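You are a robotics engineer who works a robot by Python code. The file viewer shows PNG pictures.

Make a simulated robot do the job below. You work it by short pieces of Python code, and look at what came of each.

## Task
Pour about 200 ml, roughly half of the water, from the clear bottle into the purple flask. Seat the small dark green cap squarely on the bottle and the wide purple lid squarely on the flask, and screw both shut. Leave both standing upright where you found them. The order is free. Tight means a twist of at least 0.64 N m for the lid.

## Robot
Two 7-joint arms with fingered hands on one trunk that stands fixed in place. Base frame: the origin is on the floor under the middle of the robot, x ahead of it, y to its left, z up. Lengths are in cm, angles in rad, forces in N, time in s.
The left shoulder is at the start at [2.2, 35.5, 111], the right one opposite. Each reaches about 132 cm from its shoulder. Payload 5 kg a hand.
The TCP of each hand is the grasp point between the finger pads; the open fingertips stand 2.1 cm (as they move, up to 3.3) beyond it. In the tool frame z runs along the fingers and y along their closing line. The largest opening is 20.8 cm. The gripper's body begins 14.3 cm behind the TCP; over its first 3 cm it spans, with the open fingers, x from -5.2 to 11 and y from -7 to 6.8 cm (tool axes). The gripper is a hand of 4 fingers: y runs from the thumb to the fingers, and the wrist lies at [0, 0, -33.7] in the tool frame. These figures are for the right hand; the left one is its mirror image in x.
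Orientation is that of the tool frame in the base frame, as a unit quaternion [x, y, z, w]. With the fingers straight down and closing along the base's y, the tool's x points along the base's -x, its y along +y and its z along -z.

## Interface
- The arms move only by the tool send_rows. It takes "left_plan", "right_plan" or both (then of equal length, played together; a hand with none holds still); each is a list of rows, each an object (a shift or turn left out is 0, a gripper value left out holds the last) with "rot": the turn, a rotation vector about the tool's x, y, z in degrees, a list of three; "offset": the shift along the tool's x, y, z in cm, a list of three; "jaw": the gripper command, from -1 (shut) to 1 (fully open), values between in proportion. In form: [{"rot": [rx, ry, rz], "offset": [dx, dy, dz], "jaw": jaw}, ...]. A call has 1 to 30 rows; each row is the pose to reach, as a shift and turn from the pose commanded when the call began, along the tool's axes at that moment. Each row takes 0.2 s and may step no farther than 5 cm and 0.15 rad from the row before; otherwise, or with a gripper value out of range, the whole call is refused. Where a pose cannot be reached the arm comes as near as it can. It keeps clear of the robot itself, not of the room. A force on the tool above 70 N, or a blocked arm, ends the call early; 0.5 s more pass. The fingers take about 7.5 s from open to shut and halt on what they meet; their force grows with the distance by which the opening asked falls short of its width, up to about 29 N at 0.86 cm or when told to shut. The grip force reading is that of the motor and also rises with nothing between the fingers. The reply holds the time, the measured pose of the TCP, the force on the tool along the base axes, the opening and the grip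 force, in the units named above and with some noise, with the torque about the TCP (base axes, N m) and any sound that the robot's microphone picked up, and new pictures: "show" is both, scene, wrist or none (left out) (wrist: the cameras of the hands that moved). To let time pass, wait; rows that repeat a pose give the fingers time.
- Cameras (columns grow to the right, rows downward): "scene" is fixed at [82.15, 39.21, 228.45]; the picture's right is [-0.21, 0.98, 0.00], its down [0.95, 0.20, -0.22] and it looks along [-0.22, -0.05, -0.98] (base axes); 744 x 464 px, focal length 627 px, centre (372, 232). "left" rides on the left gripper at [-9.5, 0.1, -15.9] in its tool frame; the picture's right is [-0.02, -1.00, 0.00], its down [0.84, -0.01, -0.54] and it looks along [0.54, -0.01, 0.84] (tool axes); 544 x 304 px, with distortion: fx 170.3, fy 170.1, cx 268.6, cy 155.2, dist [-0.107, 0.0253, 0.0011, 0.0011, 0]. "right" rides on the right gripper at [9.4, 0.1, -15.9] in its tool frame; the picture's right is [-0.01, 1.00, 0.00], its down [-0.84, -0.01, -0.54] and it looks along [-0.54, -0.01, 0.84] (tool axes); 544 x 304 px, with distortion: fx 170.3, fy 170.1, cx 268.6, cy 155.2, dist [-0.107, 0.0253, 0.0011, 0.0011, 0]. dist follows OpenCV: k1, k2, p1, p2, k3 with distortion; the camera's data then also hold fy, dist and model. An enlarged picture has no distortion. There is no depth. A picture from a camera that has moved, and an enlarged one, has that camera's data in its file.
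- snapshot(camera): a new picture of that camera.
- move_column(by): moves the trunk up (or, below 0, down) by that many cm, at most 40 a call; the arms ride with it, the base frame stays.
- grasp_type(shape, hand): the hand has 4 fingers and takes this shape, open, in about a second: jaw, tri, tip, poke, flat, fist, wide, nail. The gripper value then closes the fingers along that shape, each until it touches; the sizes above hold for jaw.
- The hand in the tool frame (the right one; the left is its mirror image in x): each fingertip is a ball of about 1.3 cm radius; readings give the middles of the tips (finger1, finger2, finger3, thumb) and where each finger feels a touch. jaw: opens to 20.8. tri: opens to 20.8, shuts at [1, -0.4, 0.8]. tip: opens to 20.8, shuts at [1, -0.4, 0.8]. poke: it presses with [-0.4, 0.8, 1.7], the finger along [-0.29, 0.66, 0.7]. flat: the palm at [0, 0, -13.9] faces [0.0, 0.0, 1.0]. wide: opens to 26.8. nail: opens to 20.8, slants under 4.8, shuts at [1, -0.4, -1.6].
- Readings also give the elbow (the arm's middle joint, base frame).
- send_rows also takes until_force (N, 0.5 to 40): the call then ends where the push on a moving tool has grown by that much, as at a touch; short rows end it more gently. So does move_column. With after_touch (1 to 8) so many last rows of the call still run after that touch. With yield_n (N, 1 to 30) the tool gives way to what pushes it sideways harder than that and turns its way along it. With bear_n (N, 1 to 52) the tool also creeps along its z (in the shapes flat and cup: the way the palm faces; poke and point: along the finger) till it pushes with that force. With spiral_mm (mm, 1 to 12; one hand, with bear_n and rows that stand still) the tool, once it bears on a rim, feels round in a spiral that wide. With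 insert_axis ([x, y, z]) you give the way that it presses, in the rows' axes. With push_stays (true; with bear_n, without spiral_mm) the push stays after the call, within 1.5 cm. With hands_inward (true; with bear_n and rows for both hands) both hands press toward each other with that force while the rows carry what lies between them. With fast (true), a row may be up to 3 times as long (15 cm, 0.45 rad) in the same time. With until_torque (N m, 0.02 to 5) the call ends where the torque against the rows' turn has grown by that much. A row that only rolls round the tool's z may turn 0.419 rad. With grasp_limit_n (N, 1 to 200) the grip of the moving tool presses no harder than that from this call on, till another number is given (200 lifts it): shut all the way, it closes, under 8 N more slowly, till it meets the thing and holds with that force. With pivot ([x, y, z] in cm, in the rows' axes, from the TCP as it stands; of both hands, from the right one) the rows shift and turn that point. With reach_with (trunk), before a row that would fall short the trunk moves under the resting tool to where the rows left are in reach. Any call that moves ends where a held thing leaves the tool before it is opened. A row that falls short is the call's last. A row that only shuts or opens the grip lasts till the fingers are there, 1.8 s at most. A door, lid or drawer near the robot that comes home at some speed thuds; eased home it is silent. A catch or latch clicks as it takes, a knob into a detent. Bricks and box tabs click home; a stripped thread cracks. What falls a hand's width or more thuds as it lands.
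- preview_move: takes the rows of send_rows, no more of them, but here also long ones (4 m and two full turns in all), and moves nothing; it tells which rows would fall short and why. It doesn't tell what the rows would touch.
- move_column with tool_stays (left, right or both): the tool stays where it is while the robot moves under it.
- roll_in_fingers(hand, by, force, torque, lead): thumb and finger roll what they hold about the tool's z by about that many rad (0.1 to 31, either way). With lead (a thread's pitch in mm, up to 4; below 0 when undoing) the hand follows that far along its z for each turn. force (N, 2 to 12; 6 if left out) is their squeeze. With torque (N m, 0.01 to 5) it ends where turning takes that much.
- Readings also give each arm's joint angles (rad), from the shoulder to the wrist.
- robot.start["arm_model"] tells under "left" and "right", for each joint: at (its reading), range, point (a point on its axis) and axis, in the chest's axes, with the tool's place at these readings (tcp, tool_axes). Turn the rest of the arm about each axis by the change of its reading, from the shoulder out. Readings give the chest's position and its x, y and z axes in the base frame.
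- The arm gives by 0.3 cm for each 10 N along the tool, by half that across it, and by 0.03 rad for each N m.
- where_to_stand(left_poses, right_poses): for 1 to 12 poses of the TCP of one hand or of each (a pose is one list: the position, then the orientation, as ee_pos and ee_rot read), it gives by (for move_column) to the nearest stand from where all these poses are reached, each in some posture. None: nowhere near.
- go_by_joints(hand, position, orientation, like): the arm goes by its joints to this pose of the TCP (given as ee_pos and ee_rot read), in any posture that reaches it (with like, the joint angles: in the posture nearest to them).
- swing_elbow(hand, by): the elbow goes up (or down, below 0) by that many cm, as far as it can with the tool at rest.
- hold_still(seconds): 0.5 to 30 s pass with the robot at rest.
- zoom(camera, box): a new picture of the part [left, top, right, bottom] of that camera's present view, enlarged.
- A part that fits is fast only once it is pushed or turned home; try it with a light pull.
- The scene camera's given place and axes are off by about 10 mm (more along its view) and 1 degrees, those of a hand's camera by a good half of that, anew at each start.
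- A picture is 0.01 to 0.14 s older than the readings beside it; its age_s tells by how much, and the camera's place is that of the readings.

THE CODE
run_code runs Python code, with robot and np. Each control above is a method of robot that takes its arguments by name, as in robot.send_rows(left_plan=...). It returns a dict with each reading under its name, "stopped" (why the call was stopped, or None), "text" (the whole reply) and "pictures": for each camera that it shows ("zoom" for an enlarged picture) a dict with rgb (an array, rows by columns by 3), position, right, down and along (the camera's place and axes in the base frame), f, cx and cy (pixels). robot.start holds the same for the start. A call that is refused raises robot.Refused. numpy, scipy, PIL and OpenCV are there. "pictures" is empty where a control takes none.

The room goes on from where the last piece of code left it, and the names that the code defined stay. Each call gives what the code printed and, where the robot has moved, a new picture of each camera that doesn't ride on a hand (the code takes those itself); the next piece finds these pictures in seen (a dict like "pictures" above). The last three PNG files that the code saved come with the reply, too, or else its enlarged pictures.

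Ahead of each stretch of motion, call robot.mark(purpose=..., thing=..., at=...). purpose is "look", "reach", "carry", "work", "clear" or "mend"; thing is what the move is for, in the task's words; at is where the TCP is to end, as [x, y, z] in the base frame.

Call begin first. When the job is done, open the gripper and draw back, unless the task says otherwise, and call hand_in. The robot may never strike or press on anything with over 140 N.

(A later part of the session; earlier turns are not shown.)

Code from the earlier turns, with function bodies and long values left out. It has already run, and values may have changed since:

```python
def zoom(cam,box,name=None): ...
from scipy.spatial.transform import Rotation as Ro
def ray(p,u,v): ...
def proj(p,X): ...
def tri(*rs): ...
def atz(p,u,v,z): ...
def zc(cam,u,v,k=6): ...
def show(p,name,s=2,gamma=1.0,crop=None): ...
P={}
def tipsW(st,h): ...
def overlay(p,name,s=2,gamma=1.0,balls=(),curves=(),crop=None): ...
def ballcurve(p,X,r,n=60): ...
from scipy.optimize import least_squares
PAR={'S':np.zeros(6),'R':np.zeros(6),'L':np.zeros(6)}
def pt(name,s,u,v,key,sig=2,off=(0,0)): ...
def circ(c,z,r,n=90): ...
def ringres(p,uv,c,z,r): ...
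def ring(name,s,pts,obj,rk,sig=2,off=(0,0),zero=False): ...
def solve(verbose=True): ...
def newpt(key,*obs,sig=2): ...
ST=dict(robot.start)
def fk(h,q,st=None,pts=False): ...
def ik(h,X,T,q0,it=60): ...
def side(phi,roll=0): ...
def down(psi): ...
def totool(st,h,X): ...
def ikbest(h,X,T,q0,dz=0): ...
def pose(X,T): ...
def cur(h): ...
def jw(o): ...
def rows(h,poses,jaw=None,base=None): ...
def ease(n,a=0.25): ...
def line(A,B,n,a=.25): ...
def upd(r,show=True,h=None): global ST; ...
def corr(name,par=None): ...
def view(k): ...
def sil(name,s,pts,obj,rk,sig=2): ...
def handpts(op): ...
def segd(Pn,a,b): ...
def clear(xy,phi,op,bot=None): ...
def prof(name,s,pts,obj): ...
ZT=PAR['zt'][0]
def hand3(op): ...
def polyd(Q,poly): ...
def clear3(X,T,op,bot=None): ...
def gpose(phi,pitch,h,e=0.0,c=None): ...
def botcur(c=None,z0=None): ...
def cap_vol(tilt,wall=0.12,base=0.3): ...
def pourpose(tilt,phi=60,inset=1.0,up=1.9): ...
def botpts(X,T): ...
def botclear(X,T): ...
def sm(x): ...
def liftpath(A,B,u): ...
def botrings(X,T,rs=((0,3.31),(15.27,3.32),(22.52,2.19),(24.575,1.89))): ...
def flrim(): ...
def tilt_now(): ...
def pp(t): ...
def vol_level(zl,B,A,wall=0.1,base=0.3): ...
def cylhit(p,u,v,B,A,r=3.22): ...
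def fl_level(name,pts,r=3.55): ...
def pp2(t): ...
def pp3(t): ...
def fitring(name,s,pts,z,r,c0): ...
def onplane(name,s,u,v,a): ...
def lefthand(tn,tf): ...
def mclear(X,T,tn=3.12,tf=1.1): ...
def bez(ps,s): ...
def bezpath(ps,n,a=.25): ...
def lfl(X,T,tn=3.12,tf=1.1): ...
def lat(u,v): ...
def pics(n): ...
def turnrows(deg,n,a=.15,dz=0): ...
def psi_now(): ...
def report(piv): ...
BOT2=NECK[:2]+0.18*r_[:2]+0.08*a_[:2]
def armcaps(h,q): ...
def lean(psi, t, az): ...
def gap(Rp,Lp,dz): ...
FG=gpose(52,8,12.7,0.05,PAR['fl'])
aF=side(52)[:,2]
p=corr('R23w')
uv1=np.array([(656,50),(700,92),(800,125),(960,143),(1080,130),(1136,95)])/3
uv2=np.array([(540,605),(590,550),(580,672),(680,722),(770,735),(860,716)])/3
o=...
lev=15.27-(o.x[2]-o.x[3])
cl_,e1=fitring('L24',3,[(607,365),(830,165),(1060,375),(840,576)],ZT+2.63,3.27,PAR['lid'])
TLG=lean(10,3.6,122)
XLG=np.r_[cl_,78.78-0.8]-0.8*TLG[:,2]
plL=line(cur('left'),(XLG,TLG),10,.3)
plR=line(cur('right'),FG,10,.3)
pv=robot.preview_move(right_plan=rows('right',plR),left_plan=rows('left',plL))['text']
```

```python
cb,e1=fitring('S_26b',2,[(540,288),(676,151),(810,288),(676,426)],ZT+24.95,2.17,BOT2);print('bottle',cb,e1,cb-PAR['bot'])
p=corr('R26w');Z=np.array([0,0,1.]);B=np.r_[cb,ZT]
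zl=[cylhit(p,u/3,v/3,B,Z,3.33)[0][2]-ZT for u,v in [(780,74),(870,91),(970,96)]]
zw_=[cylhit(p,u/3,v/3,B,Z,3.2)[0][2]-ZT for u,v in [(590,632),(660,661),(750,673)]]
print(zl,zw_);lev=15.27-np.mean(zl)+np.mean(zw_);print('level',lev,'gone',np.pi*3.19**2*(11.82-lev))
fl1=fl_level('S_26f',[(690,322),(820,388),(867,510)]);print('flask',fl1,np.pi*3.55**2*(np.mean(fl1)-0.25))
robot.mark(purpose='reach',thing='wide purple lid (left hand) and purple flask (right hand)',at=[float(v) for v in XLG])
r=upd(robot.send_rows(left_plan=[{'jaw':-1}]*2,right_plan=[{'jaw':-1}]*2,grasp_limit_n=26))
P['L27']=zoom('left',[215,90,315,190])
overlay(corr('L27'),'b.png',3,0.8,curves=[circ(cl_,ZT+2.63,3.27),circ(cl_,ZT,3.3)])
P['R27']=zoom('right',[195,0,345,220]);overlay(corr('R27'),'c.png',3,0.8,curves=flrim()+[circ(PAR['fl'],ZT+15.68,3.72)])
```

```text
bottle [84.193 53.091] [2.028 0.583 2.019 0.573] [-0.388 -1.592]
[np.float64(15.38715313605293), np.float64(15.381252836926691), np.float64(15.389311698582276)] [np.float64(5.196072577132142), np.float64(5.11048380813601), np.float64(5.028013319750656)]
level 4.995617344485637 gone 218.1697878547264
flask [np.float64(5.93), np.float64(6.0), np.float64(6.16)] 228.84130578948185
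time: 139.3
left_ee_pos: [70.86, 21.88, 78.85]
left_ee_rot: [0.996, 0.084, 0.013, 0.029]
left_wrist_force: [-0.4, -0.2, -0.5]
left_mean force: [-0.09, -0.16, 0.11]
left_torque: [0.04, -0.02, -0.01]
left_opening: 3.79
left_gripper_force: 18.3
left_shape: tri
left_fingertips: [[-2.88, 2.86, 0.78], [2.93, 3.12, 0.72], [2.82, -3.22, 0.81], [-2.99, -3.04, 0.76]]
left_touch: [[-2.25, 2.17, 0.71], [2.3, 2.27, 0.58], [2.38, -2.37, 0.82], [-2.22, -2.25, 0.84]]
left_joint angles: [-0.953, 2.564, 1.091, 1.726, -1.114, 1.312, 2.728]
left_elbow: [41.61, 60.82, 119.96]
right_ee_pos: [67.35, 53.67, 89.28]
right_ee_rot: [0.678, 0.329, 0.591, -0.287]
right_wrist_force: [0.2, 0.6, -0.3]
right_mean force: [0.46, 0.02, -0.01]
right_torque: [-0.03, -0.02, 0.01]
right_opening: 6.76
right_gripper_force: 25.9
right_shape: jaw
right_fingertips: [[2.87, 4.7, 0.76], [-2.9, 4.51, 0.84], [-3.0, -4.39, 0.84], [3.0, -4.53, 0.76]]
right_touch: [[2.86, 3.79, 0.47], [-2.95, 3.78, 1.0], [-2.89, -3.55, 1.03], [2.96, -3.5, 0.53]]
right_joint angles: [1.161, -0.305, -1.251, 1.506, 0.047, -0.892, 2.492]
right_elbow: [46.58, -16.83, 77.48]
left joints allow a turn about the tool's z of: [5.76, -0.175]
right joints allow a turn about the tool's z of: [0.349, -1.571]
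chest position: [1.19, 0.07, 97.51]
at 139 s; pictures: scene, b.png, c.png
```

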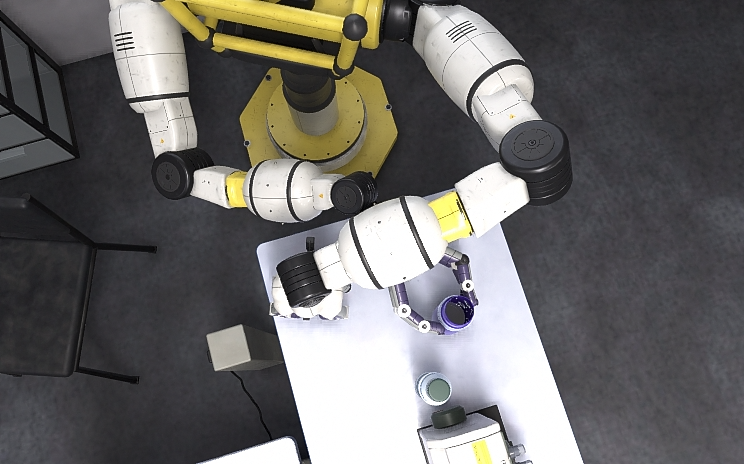

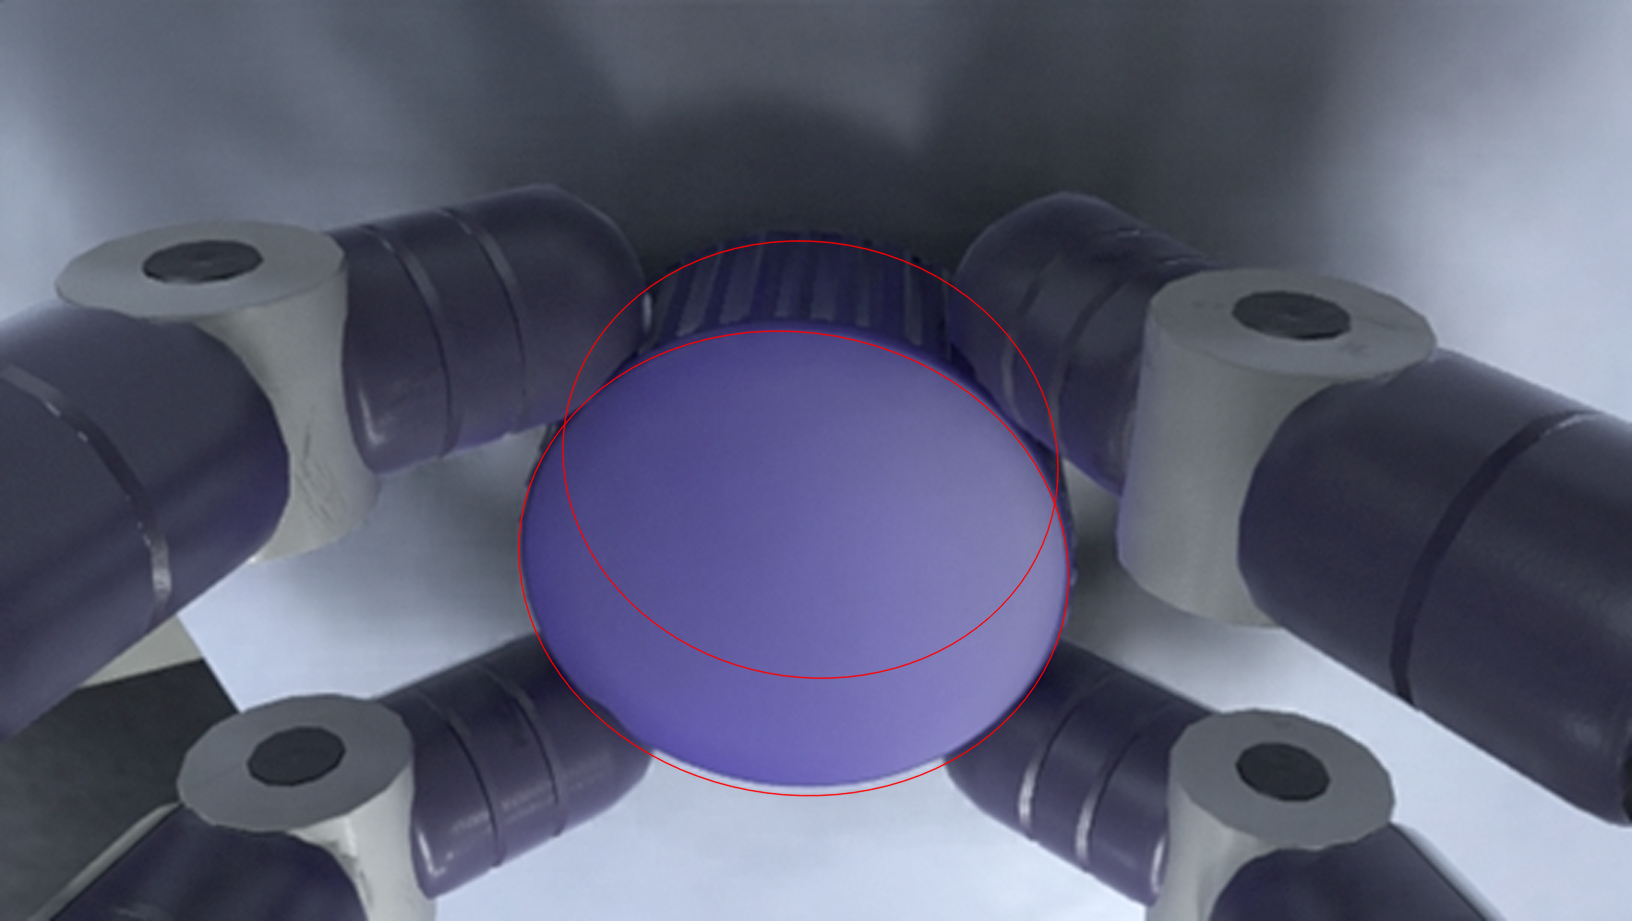

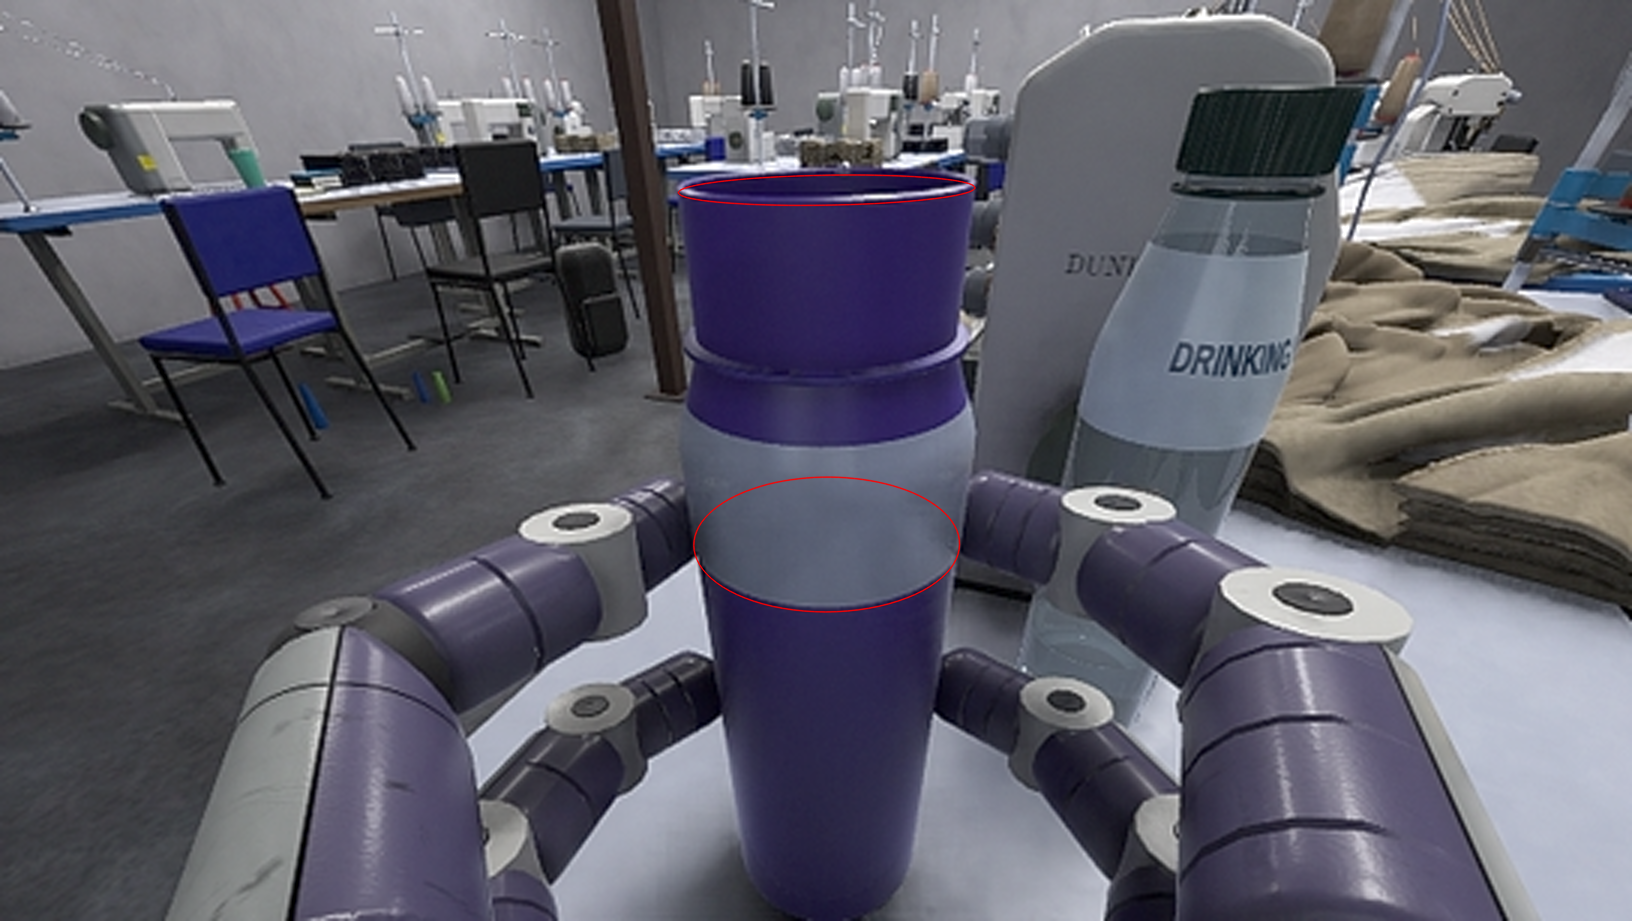

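```python
XL,TL=cur('left');AX=TL.T@[0,0,-1.];LC=np.array([0.03,-0.03,0.75]);LB=LC+AX*((XL+TL@LC)[2]-76.22);print(AX,LB)
Tend=Ro.from_euler('z',38,degrees=True).as_matrix()@TL
FT=np.r_[PAR['fl'],100.0]
tgt=FT+[0,0,0.9]-Tend@LB
Xs,e=bezpath([XL,XL+[0,0,20],XL+[0,3,35],tgt+[0.5,-9,6],tgt+[0,0,3.5],tgt],28)
pl=[(X,Ro.from_euler('z',38*sm((s-.4)/.58),degrees=True).as_matrix()@TL) for X,s in zip(Xs,e)]
qL=np.array(ST['left_joint angles']);A1=armcaps('right',np.array(ST['right_joint angles']));dds=[]
for X,T in pl:
    qL,m,e2,_=ikbest('left',X,T,qL);A2=armcaps('left',qL)
    dds.append((np.linalg.norm(A1[:,None,:3]-A2[None,:,:3],axis=2)-A1[:,None,3]-A2[None,:,3]).min())
print(np.round(dds,1),[lfl(*p,3.1,3.1) for p in pl],qL)
pv=robot.preview_move(left_plan=rows('left',pl))['text'];print(pv)
if pv.startswith('every') and min(dds)>2 and min(lfl(*p,3.1,3.1) for p in pl)>0.8:
    robot.mark(purpose='carry',thing='wide purple lid',at=[float(v) for v in tgt-[0,0,2.8]])
    r=upd(robot.send_rows(left_plan=rows('left',pl)),h='left');print(tgt)
    def lidcur():
        X,T=cur('left');t=np.linspace(0,2*np.pi,60);u=np.cross(AX,[0,1,0]);u/=np.linalg.norm(u);v=np.cross(AX,u)
        return [X+(LB+AX*dz+3.27*(np.outer(np.cos(t),u)+np.outer(np.sin(t),v)))@T.T for dz in (0,-2.68)]
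    P['R28']=zoom('right',[220,0,320,90]);P['L28']=zoom('left',[215,90,315,190])
    flr=[circ(PAR['fl'],100.0,2.98),circ(PAR['fl'],ZT+20.78,3.27)]
    overlay(corr('R28'),'a.png',3,0.6,curves=lidcur()+flr);overlay(corr('L28'),'b.png',3,0.7,curves=lidcur()+flr[1:]);show(P['L28'],'c.png',3,.6)
```

```text
[-0.021 -0.06   0.998] [-0.01  -0.143  2.627]
[3.9 4.2 4.8 4.9 5.  5.1 4.6 4.8 5.2 5.4 5.9 6.4 6.8 7.3 6.8 6.3 5.7 5.4 5.6 6.1 7.  8.1 9.2 9.8 8.9 8.1 7.6 7.4] [18.4, 18.4, 18.4, 18.4, 18.3, 18.2, 18.0, 17.8, 17.9, 17.4, 16.9, 16.6, 16.1, 15.2, 13.7, 12.2, 10.8, 9.5, 8.0, 6.5, 5.5, 5.0, 4.3, 3.5, 2.8, 2.1, 1.6, 1.4] [-0.389  2.355  0.649  1.5   -0.878  1.604  2.789]
every row is in reach
left fingertips at the last pose, as now bent (base frame): [[68.0, 50.2, 102.8], [72.0, 54.3, 103.0], [67.3, 58.5, 102.6], [63.5, 54.0, 102.4]]
time: 145.2
left_ee_pos: [67.65, 54.31, 103.54]
left_ee_rot: [0.914, 0.405, 0.023, 0.022]
left_wrist_force: [-0.2, 0.7, 0.4]
left_torque: [-0.02, -0.03, -0.01]
left_opening: 3.79
left_gripper_force: 26.1
left_shape: tri
left_fingertips: [[-2.85, 2.92, 0.66], [2.93, 2.99, 0.66], [2.91, -3.03, 0.8], [-2.98, -2.85, 0.7]]
left_touch: [[-2.36, 2.22, 0.67], [2.34, 2.31, 0.59], [2.4, -2.3, 0.79], [-2.36, -2.15, 0.82]]
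left_joint angles: [-0.48, 2.279, 0.827, 1.511, -0.981, 1.684, 2.859]
left_elbow: [23.25, 72.63, 126.99]
left joints allow a turn about the tool's z of: [5.934, -0.175]
chest position: [1.21, 0.07, 97.71]
[ 67.93  54.3  103.53]
at 145 s; pictures: scene, a.png, b.png, c.png
```

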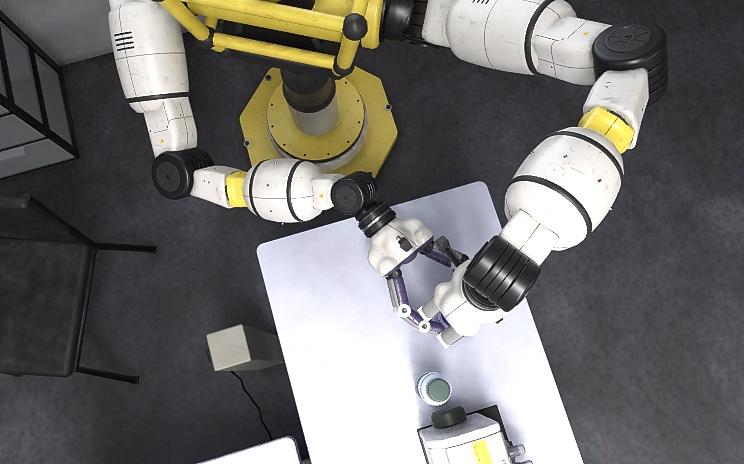

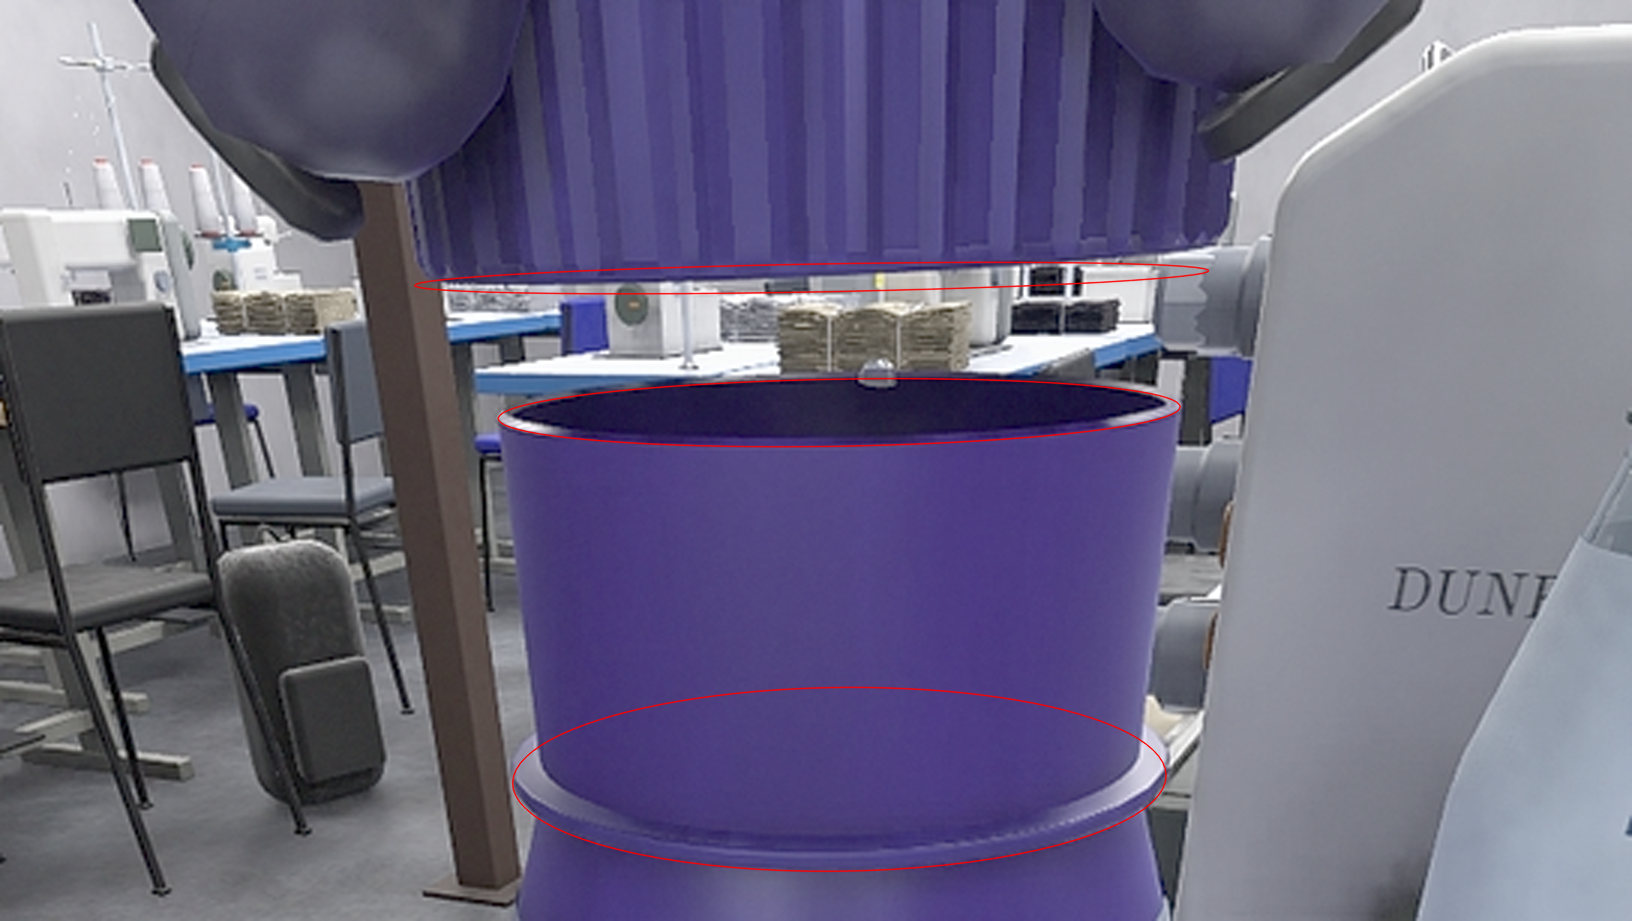

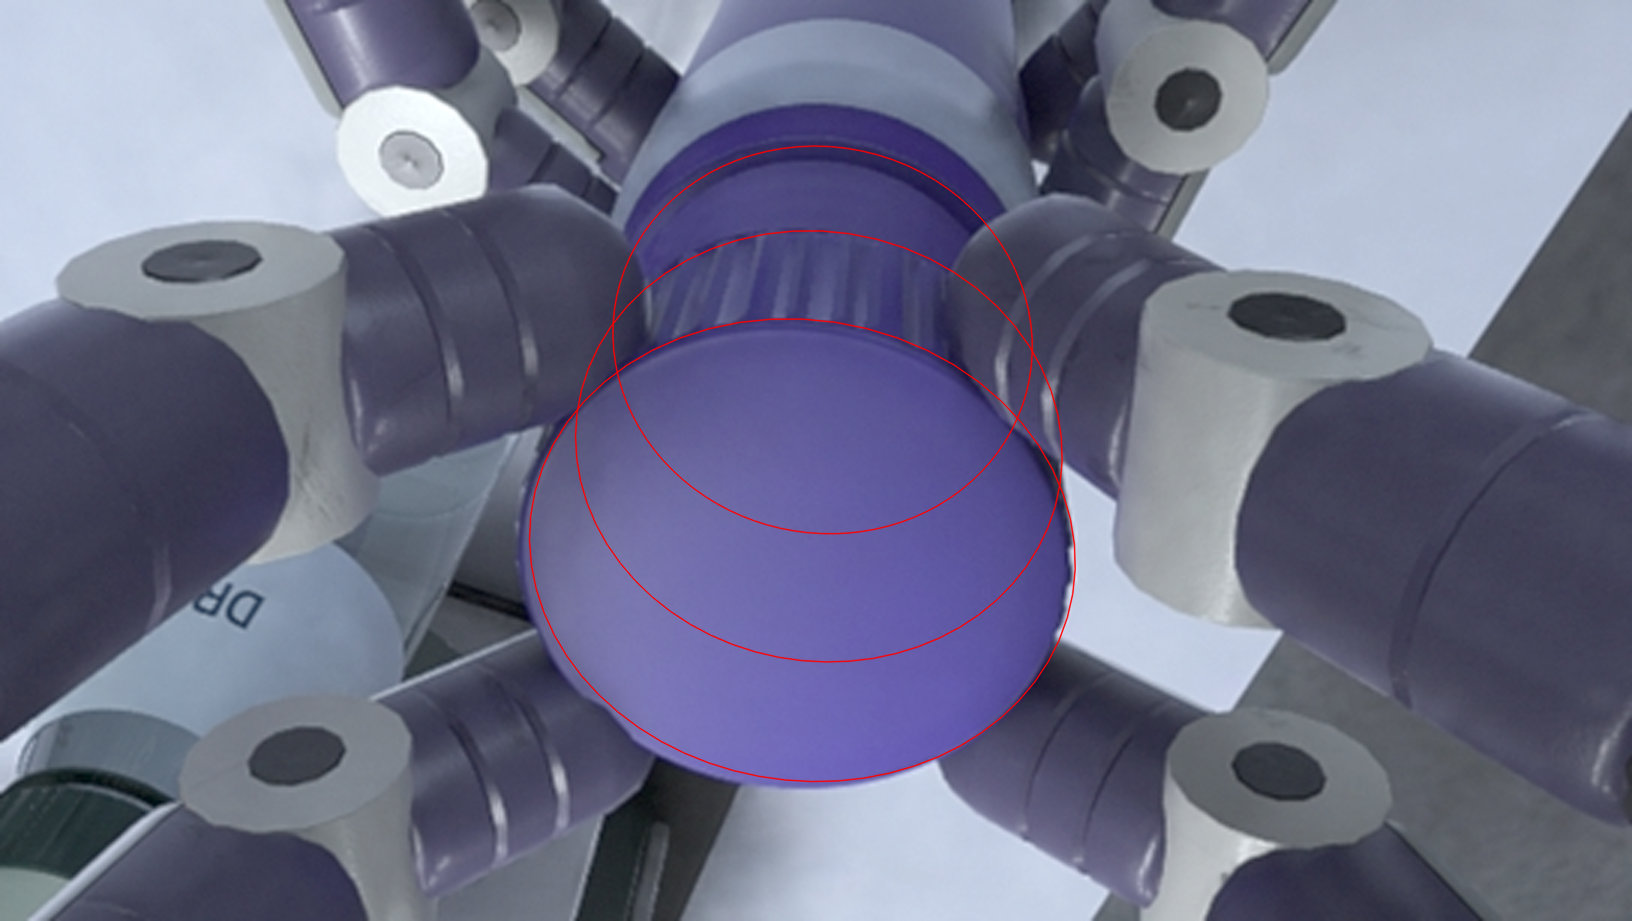

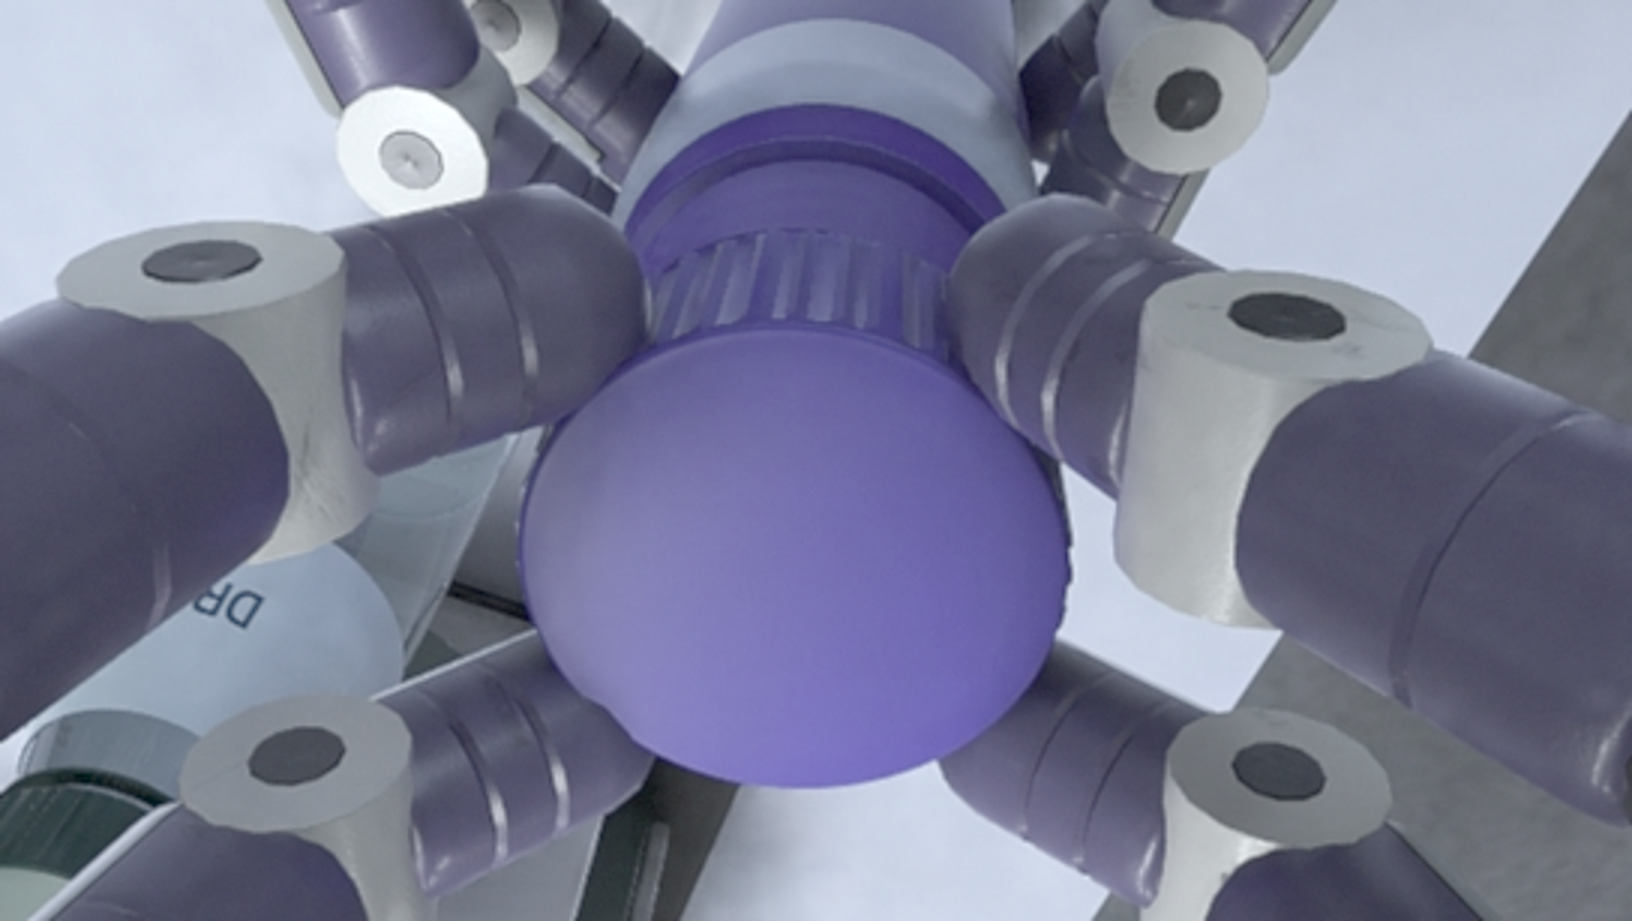

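```python
XL,TL=cur('left');cz=(XL+TL@LB)[2]
cc,e1=fitring('L28',3,[(520,550),(795,320),(1068,560),(808,788),(600,705),(990,728)],cz+2.68,3.27,PAR['fl'])
cb_,e3=fitring('L28',3,[(805,229),(705,252),(900,250)],cz,3.3,PAR['fl'])
cn,e2=fitring('L28',3,[(820,139),(700,177),(930,170),(645,238),(995,222)],ZT+20.72,3.27,PAR['fl'])
cn2,e4=fitring('L28',3,[(822,103),(700,146),(940,143),(627,226),(1003,205)],ZT+19.5,3.42,PAR['fl'])
print(cc,e1,cb_,e3,cn,e2,cn2,e4);rF=side(52)[:,1]
print('lid top-flask: along',(cc-cn2)@aF[:2],'right',(cc-cn2)@rF[:2],' bottom along',(cb_-cn2)@aF[:2])
p=corr('R28')
def latz(u,v,c=PAR['fl']):
    o,d=ray(p,u/3,v/3);w=c-o[:2];n=np.linalg.norm(d[:2]);return np.round([(d[0]*w[1]-d[1]*w[0])/n,o[2]+d[2]*(w@d[:2])/n/n],3)
print([latz(*x) for x in [(412,230),(1234,195),(428,278),(1220,244),(498,416),(1180,404),(540,750),(1142,745)]])
print('kin',XL+TL@LB-FT,TL@AX)
```

```text
[67.794 54.327] [2.95  4.166 0.652 3.959 0.052 3.348] [67.759 54.347] [ 2.594 -1.303 -1.426] [67.864 54.346] [ 1.715  0.514 -1.61  -1.303 -0.006] [67.981 54.265] [ 3.439 -4.001 -0.652  1.892 -0.395]
lid top-flask: along -0.06657436785243014 right -0.1856172108093842  bottom along -0.07291011559715299
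[array([ -3.478, 101.249]), array([  3.206, 101.36 ]), array([ -3.405, 100.95 ]), array([  3.145, 101.064]), array([ -2.975, 100.017]), array([  2.98 , 100.019]), array([-2.958, 97.362]), array([ 3.007, 97.345])]
kin [-0.276  0.018  0.91 ] [ 0.001  0.003 -1.   ]
at 145 s; pictures: none, as the robot has not moved
```

```python
T2=Ro.from_rotvec(aF*np.radians(1.0)).as_matrix()@TL
AXw=Ro.from_rotvec(-aF*np.radians(1.0)).apply([0,0,-1]);AX=TL.T@AXw;print(AX)
b0=XL+TL@LB;db=0.14*rF+0.06*aF
pl=[]
for i in range(17):
    s=min(1,(i+1)/2);T=Ro.from_rotvec(aF*np.radians(1.0*s)).as_matrix()@TL
    pl.append((b0+db*s-[0,0,0.2*(i+1)]-T@LB,T))
r=upd(robot.send_rows(left_plan=rows('left',pl),until_force=3))
X2,T2=cur('left');print('kin',X2+T2@LB-FT,T2@AX)
def pics(n):
    P['R%d'%n]=zoom('right',[220,0,320,90]);P['L%d'%n]=zoom('left',[215,90,315,190])
    show(P['R%d'%n],'a.png',2.5,0.6);show(P['L%d'%n],'b.png',2.5,0.7)
pics(29)
```

```text
[-0.023 -0.041  0.999]
time: 149.2
left_ee_pos: [67.79, 54.15, 100.42]
left_ee_rot: [0.914, 0.405, 0.016, 0.017]
left_wrist_force: [-0.5, 0.1, 1.1]
left_torque: [0.0, 0.03, 0.01]
left_opening: 3.79
left_gripper_force: 26.2
left_shape: tri
left_fingertips: [[-2.89, 2.97, 0.89], [2.86, 3.09, 0.7], [2.89, -3.13, 0.66], [-2.98, -2.85, 0.7]]
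left_touch: [[-2.45, 2.21, 0.63], [2.28, 2.37, 0.58], [2.38, -2.24, 0.82], [-2.24, -2.21, 0.84]]
left_joint angles: [-0.497, 2.274, 0.798, 1.543, -0.986, 1.648, 2.866]
left_elbow: [23.77, 72.84, 126.19]
right_ee_pos: [67.34, 53.66, 89.27]
right_ee_rot: [0.68, 0.329, 0.59, -0.286]
right_wrist_force: [0.6, -0.2, 0.2]
right_torque: [-0.05, 0.05, 0.01]
right_opening: 6.75
right_gripper_force: 25.9
right_shape: jaw
right_fingertips: [[2.87, 4.7, 0.76], [-2.9, 4.51, 0.84], [-3.0, -4.39, 0.84], [3.0, -4.53, 0.76]]
right_touch: [[2.92, 3.79, 0.56], [-2.89, 3.72, 1.01], [-2.82, -3.51, 0.99], [2.89, -3.65, 0.53]]
right_joint angles: [1.159, -0.305, -1.251, 1.504, 0.049, -0.894, 2.491]
right_elbow: [46.4, -16.98, 77.55]
left joints allow a turn about the tool's z of: [5.934, -0.175]
chest position: [1.21, 0.07, 97.71]
stopped in row 17 (left hand): the force on the tool changed by as much as was asked; the commanded pose now lies on the row's line, as far along as the tool got
kin [-0.181 -0.133 -2.21 ] [-0.003 -0.007 -1.   ]
at 149 s; pictures: scene, a.png, b.png
```

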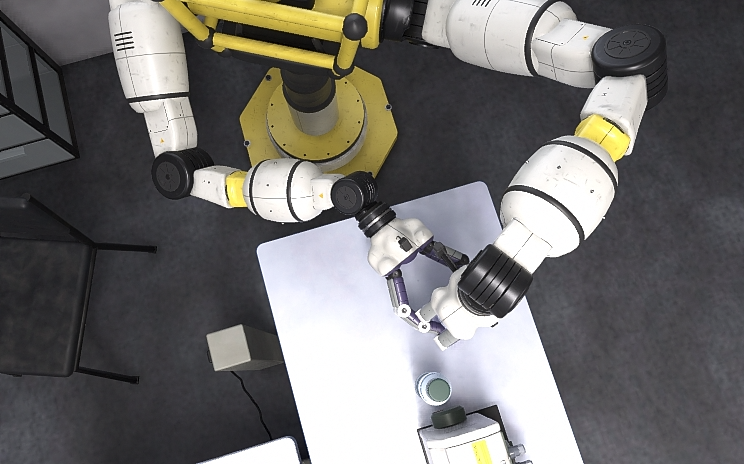

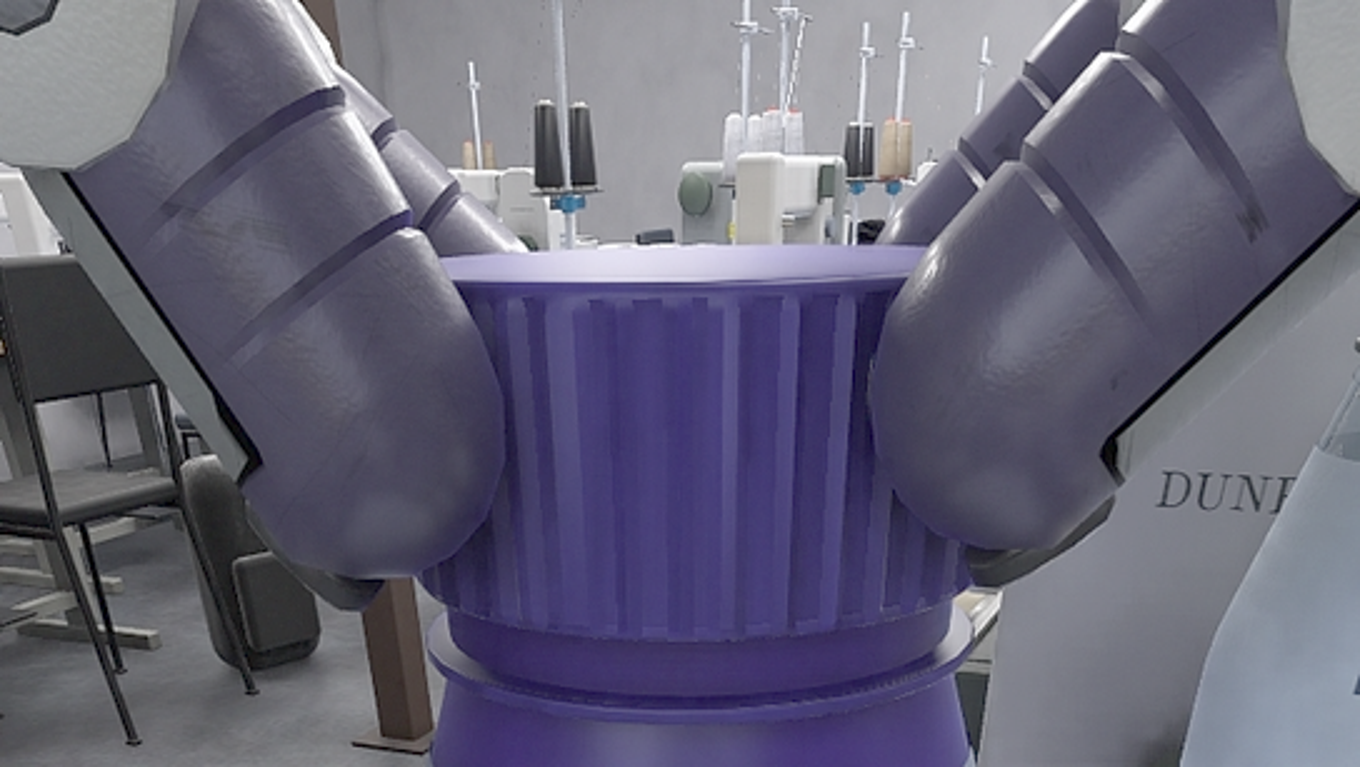

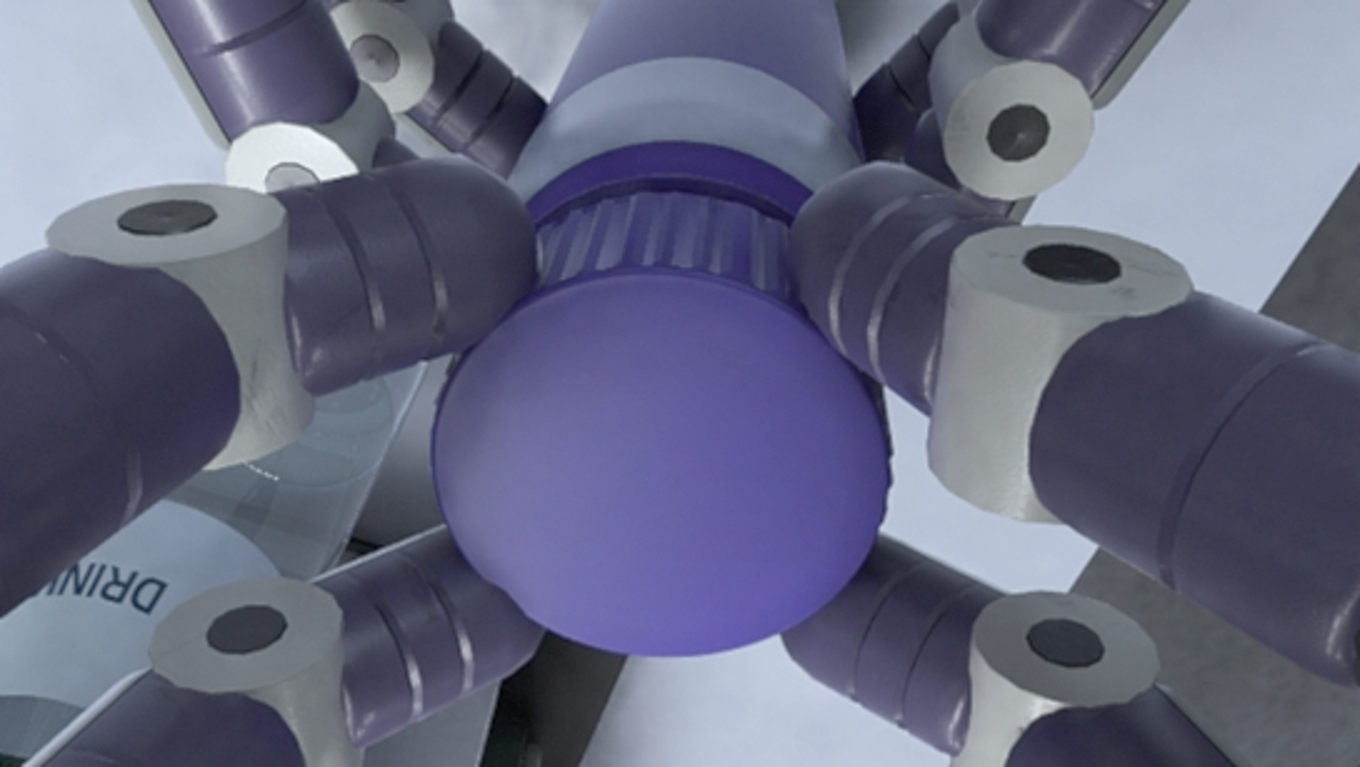

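```python
X2,T2=cur('left');ax=T2.T@[0,0,-1.];PIV2=[0.0,0.02,0.75]
def turn2(angles): return [{'rot':[float(v) for v in ax*a]} for a in angles]
print(robot.preview_move(left_plan=turn2(np.arange(15,331,15)))['text'])
robot.mark(purpose='work',thing='wide purple lid',at=[float(v) for v in X2-[0,0,.4]])
ang=np.cumsum([2,4,6]+[8]*27)
r=upd(robot.send_rows(left_plan=turn2(ang),pivot=PIV2,bear_n=3,until_torque=0.45),False);print(r['stopped'],[l for l in r['text'].split('\n') if 'sound' in l]);report(PIV2)
if r['stopped'] is None:
    r=upd(robot.send_rows(left_plan=turn2(np.cumsum([6,5,4]+[3.2]*27)),pivot=PIV2,bear_n=3,until_torque=0.65));report(PIV2)
pics(30)
```

```text
every row is in reach
left fingertips at the last pose, as now bent (base frame): [[70.3, 50.7, 99.6], [71.6, 56.4, 99.8], [65.5, 57.7, 99.5], [64.5, 51.9, 99.4]]
None []
psi 179.9 centre [67.963 54.179 99.382] twist left/right 0.09 -0.01
time: 158.4
left_ee_pos: [67.97, 54.11, 100.1]
left_ee_rot: [0.267, 0.963, 0.027, 0.003]
left_wrist_force: [0.5, -0.5, 0.6]
left_torque: [0.06, 0.05, 0.23]
left_opening: 3.82
left_gripper_force: 25.9
left_shape: tri
left_fingertips: [[-2.89, 2.97, 0.89], [2.86, 3.09, 0.7], [2.87, -3.01, 0.63], [-3.03, -2.79, 0.69]]
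left_touch: [[-2.43, 2.21, 0.7], [2.29, 2.44, 0.55], [2.39, -2.34, 0.72], [-2.23, -2.01, 0.66]]
left_joint angles: [-0.709, 2.224, 1.121, 1.541, -1.161, 1.82, -1.557]
left_elbow: [27.24, 74.09, 120.89]
right_ee_pos: [67.34, 53.64, 89.08]
right_ee_rot: [0.686, 0.319, 0.592, -0.276]
right_wrist_force: [-1.2, -0.3, -0.5]
right_torque: [0.0, 0.11, -0.17]
right_opening: 6.75
right_gripper_force: 26.2
right_shape: jaw
right_fingertips: [[2.96, 4.63, 0.74], [-2.9, 4.51, 0.84], [-2.88, -4.51, 0.8], [3.0, -4.53, 0.76]]
right_touch: [[2.87, 3.8, 0.39], [-2.88, 3.61, 0.97], [-2.89, -3.61, 0.96], [2.94, -3.62, 0.47]]
right_joint angles: [1.152, -0.321, -1.248, 1.504, 0.023, -0.93, 2.501]
right_elbow: [45.64, -16.11, 77.41]
left joints allow a turn about the tool's z of: [1.396, -4.712]
chest position: [1.22, 0.06, 97.7]
stopped in row 9 (left hand): the torque grew by the amount asked; the commanded pose is now the measured one
psi 149.0 centre [67.995 54.165 99.352] twist left/right 0.23 -0.17
at 158 s; pictures: scene, a.png, b.png
```

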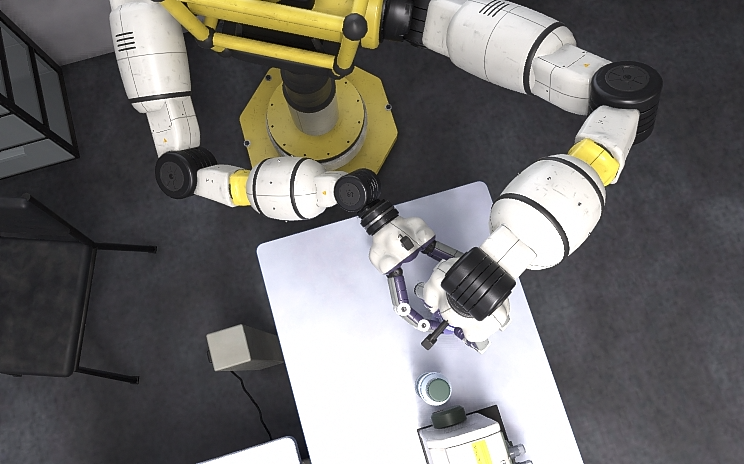

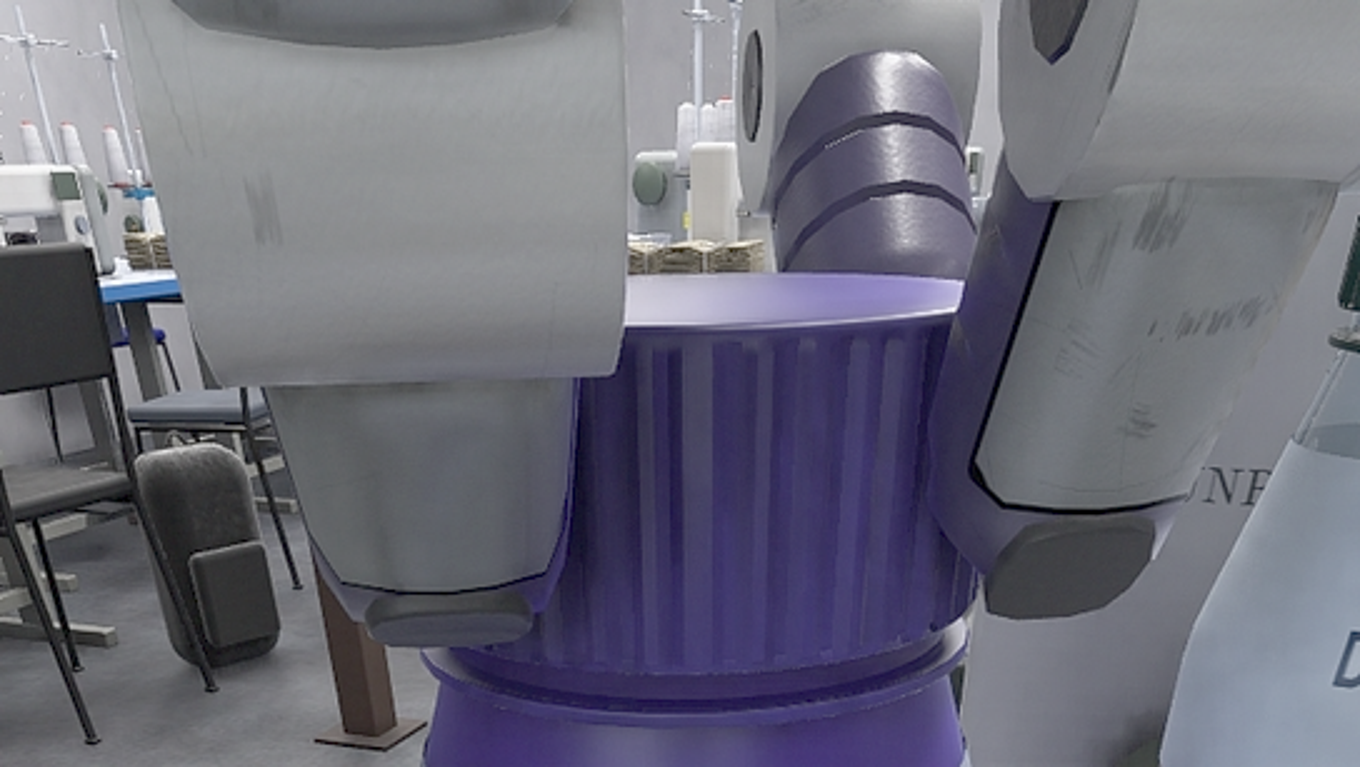

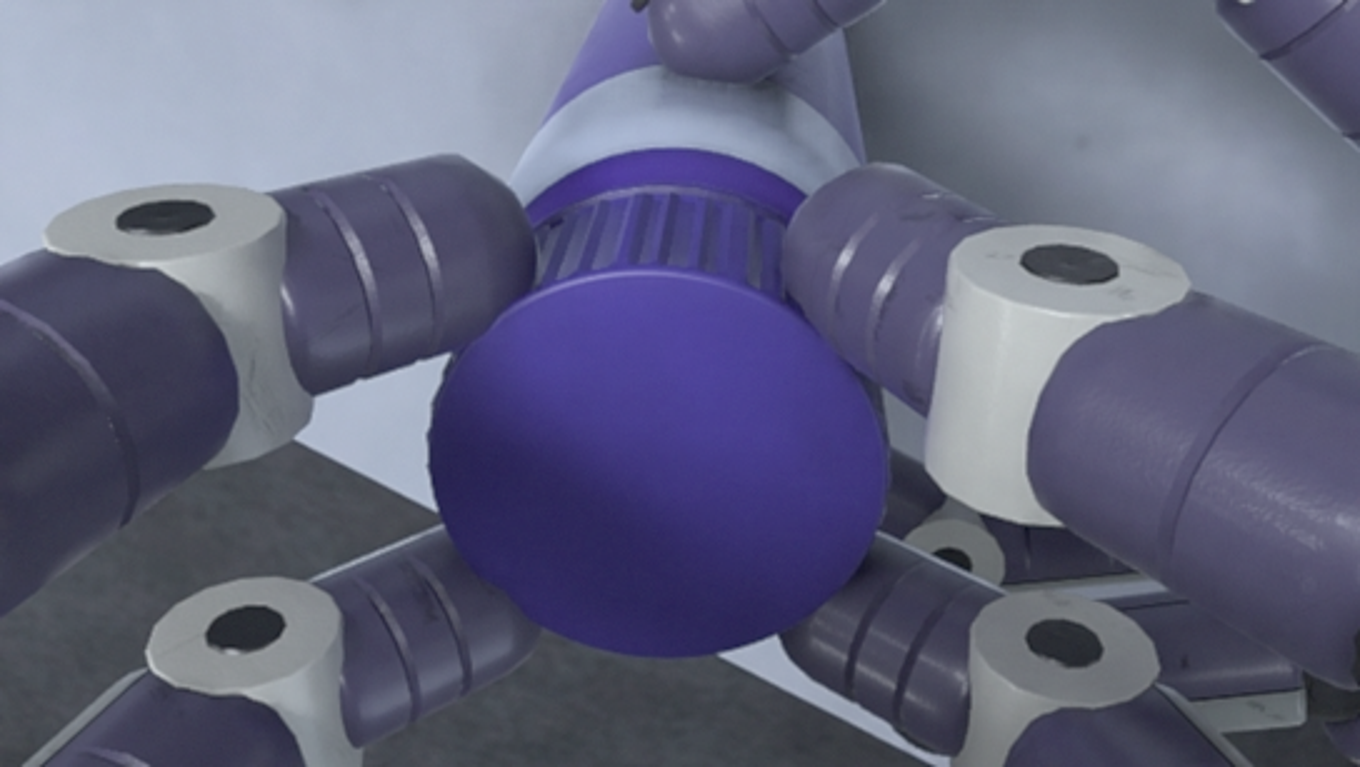

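```python
r=upd(robot.send_rows(left_plan=turn2(np.arange(1,10)*0.85),pivot=PIV2,until_torque=0.9));report(PIV2);pics(31)
```

```text
time: 162.7
left_ee_pos: [67.96, 54.08, 100.1]
left_ee_rot: [0.332, 0.943, 0.027, 0.006]
left_wrist_force: [0.0, -0.3, 0.2]
left_torque: [-0.02, 0.02, 0.99]
left_opening: 3.81
left_gripper_force: 26.3
left_shape: tri
left_fingertips: [[-2.89, 2.97, 0.89], [2.85, 2.98, 0.73], [2.9, -3.2, 0.61], [-3.03, -2.79, 0.69]]
left_touch: [[-2.25, 2.26, 0.66], [2.27, 2.43, 0.57], [2.42, -2.29, 0.73], [-2.36, -2.12, 0.68]]
left_joint angles: [-0.663, 2.231, 1.058, 1.548, -1.134, 1.784, -1.703]
left_elbow: [26.6, 73.75, 121.9]
right_ee_pos: [67.37, 53.49, 89.2]
right_ee_rot: [0.69, 0.313, 0.594, -0.27]
right_wrist_force: [-0.3, -0.8, 0.2]
right_torque: [-0.15, 0.15, -0.94]
right_opening: 6.73
right_gripper_force: 26.0
right_shape: jaw
right_fingertips: [[2.96, 4.63, 0.74], [-2.9, 4.51, 0.71], [-2.88, -4.46, 0.88], [2.95, -4.59, 0.78]]
right_touch: [[2.85, 3.68, 0.47], [-2.91, 3.65, 1.0], [-2.87, -3.6, 1.05], [2.9, -3.73, 0.61]]
right_joint angles: [1.148, -0.33, -1.248, 1.503, 0.005, -0.955, 2.508]
right_elbow: [45.68, -15.68, 77.65]
left joints allow a turn about the tool's z of: [1.222, -4.887]
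chest position: [1.21, 0.07, 97.7]
psi 141.2 centre [67.994 54.131 99.352] twist left/right 0.99 -0.94
at 163 s; pictures: scene, a.png, b.png
```

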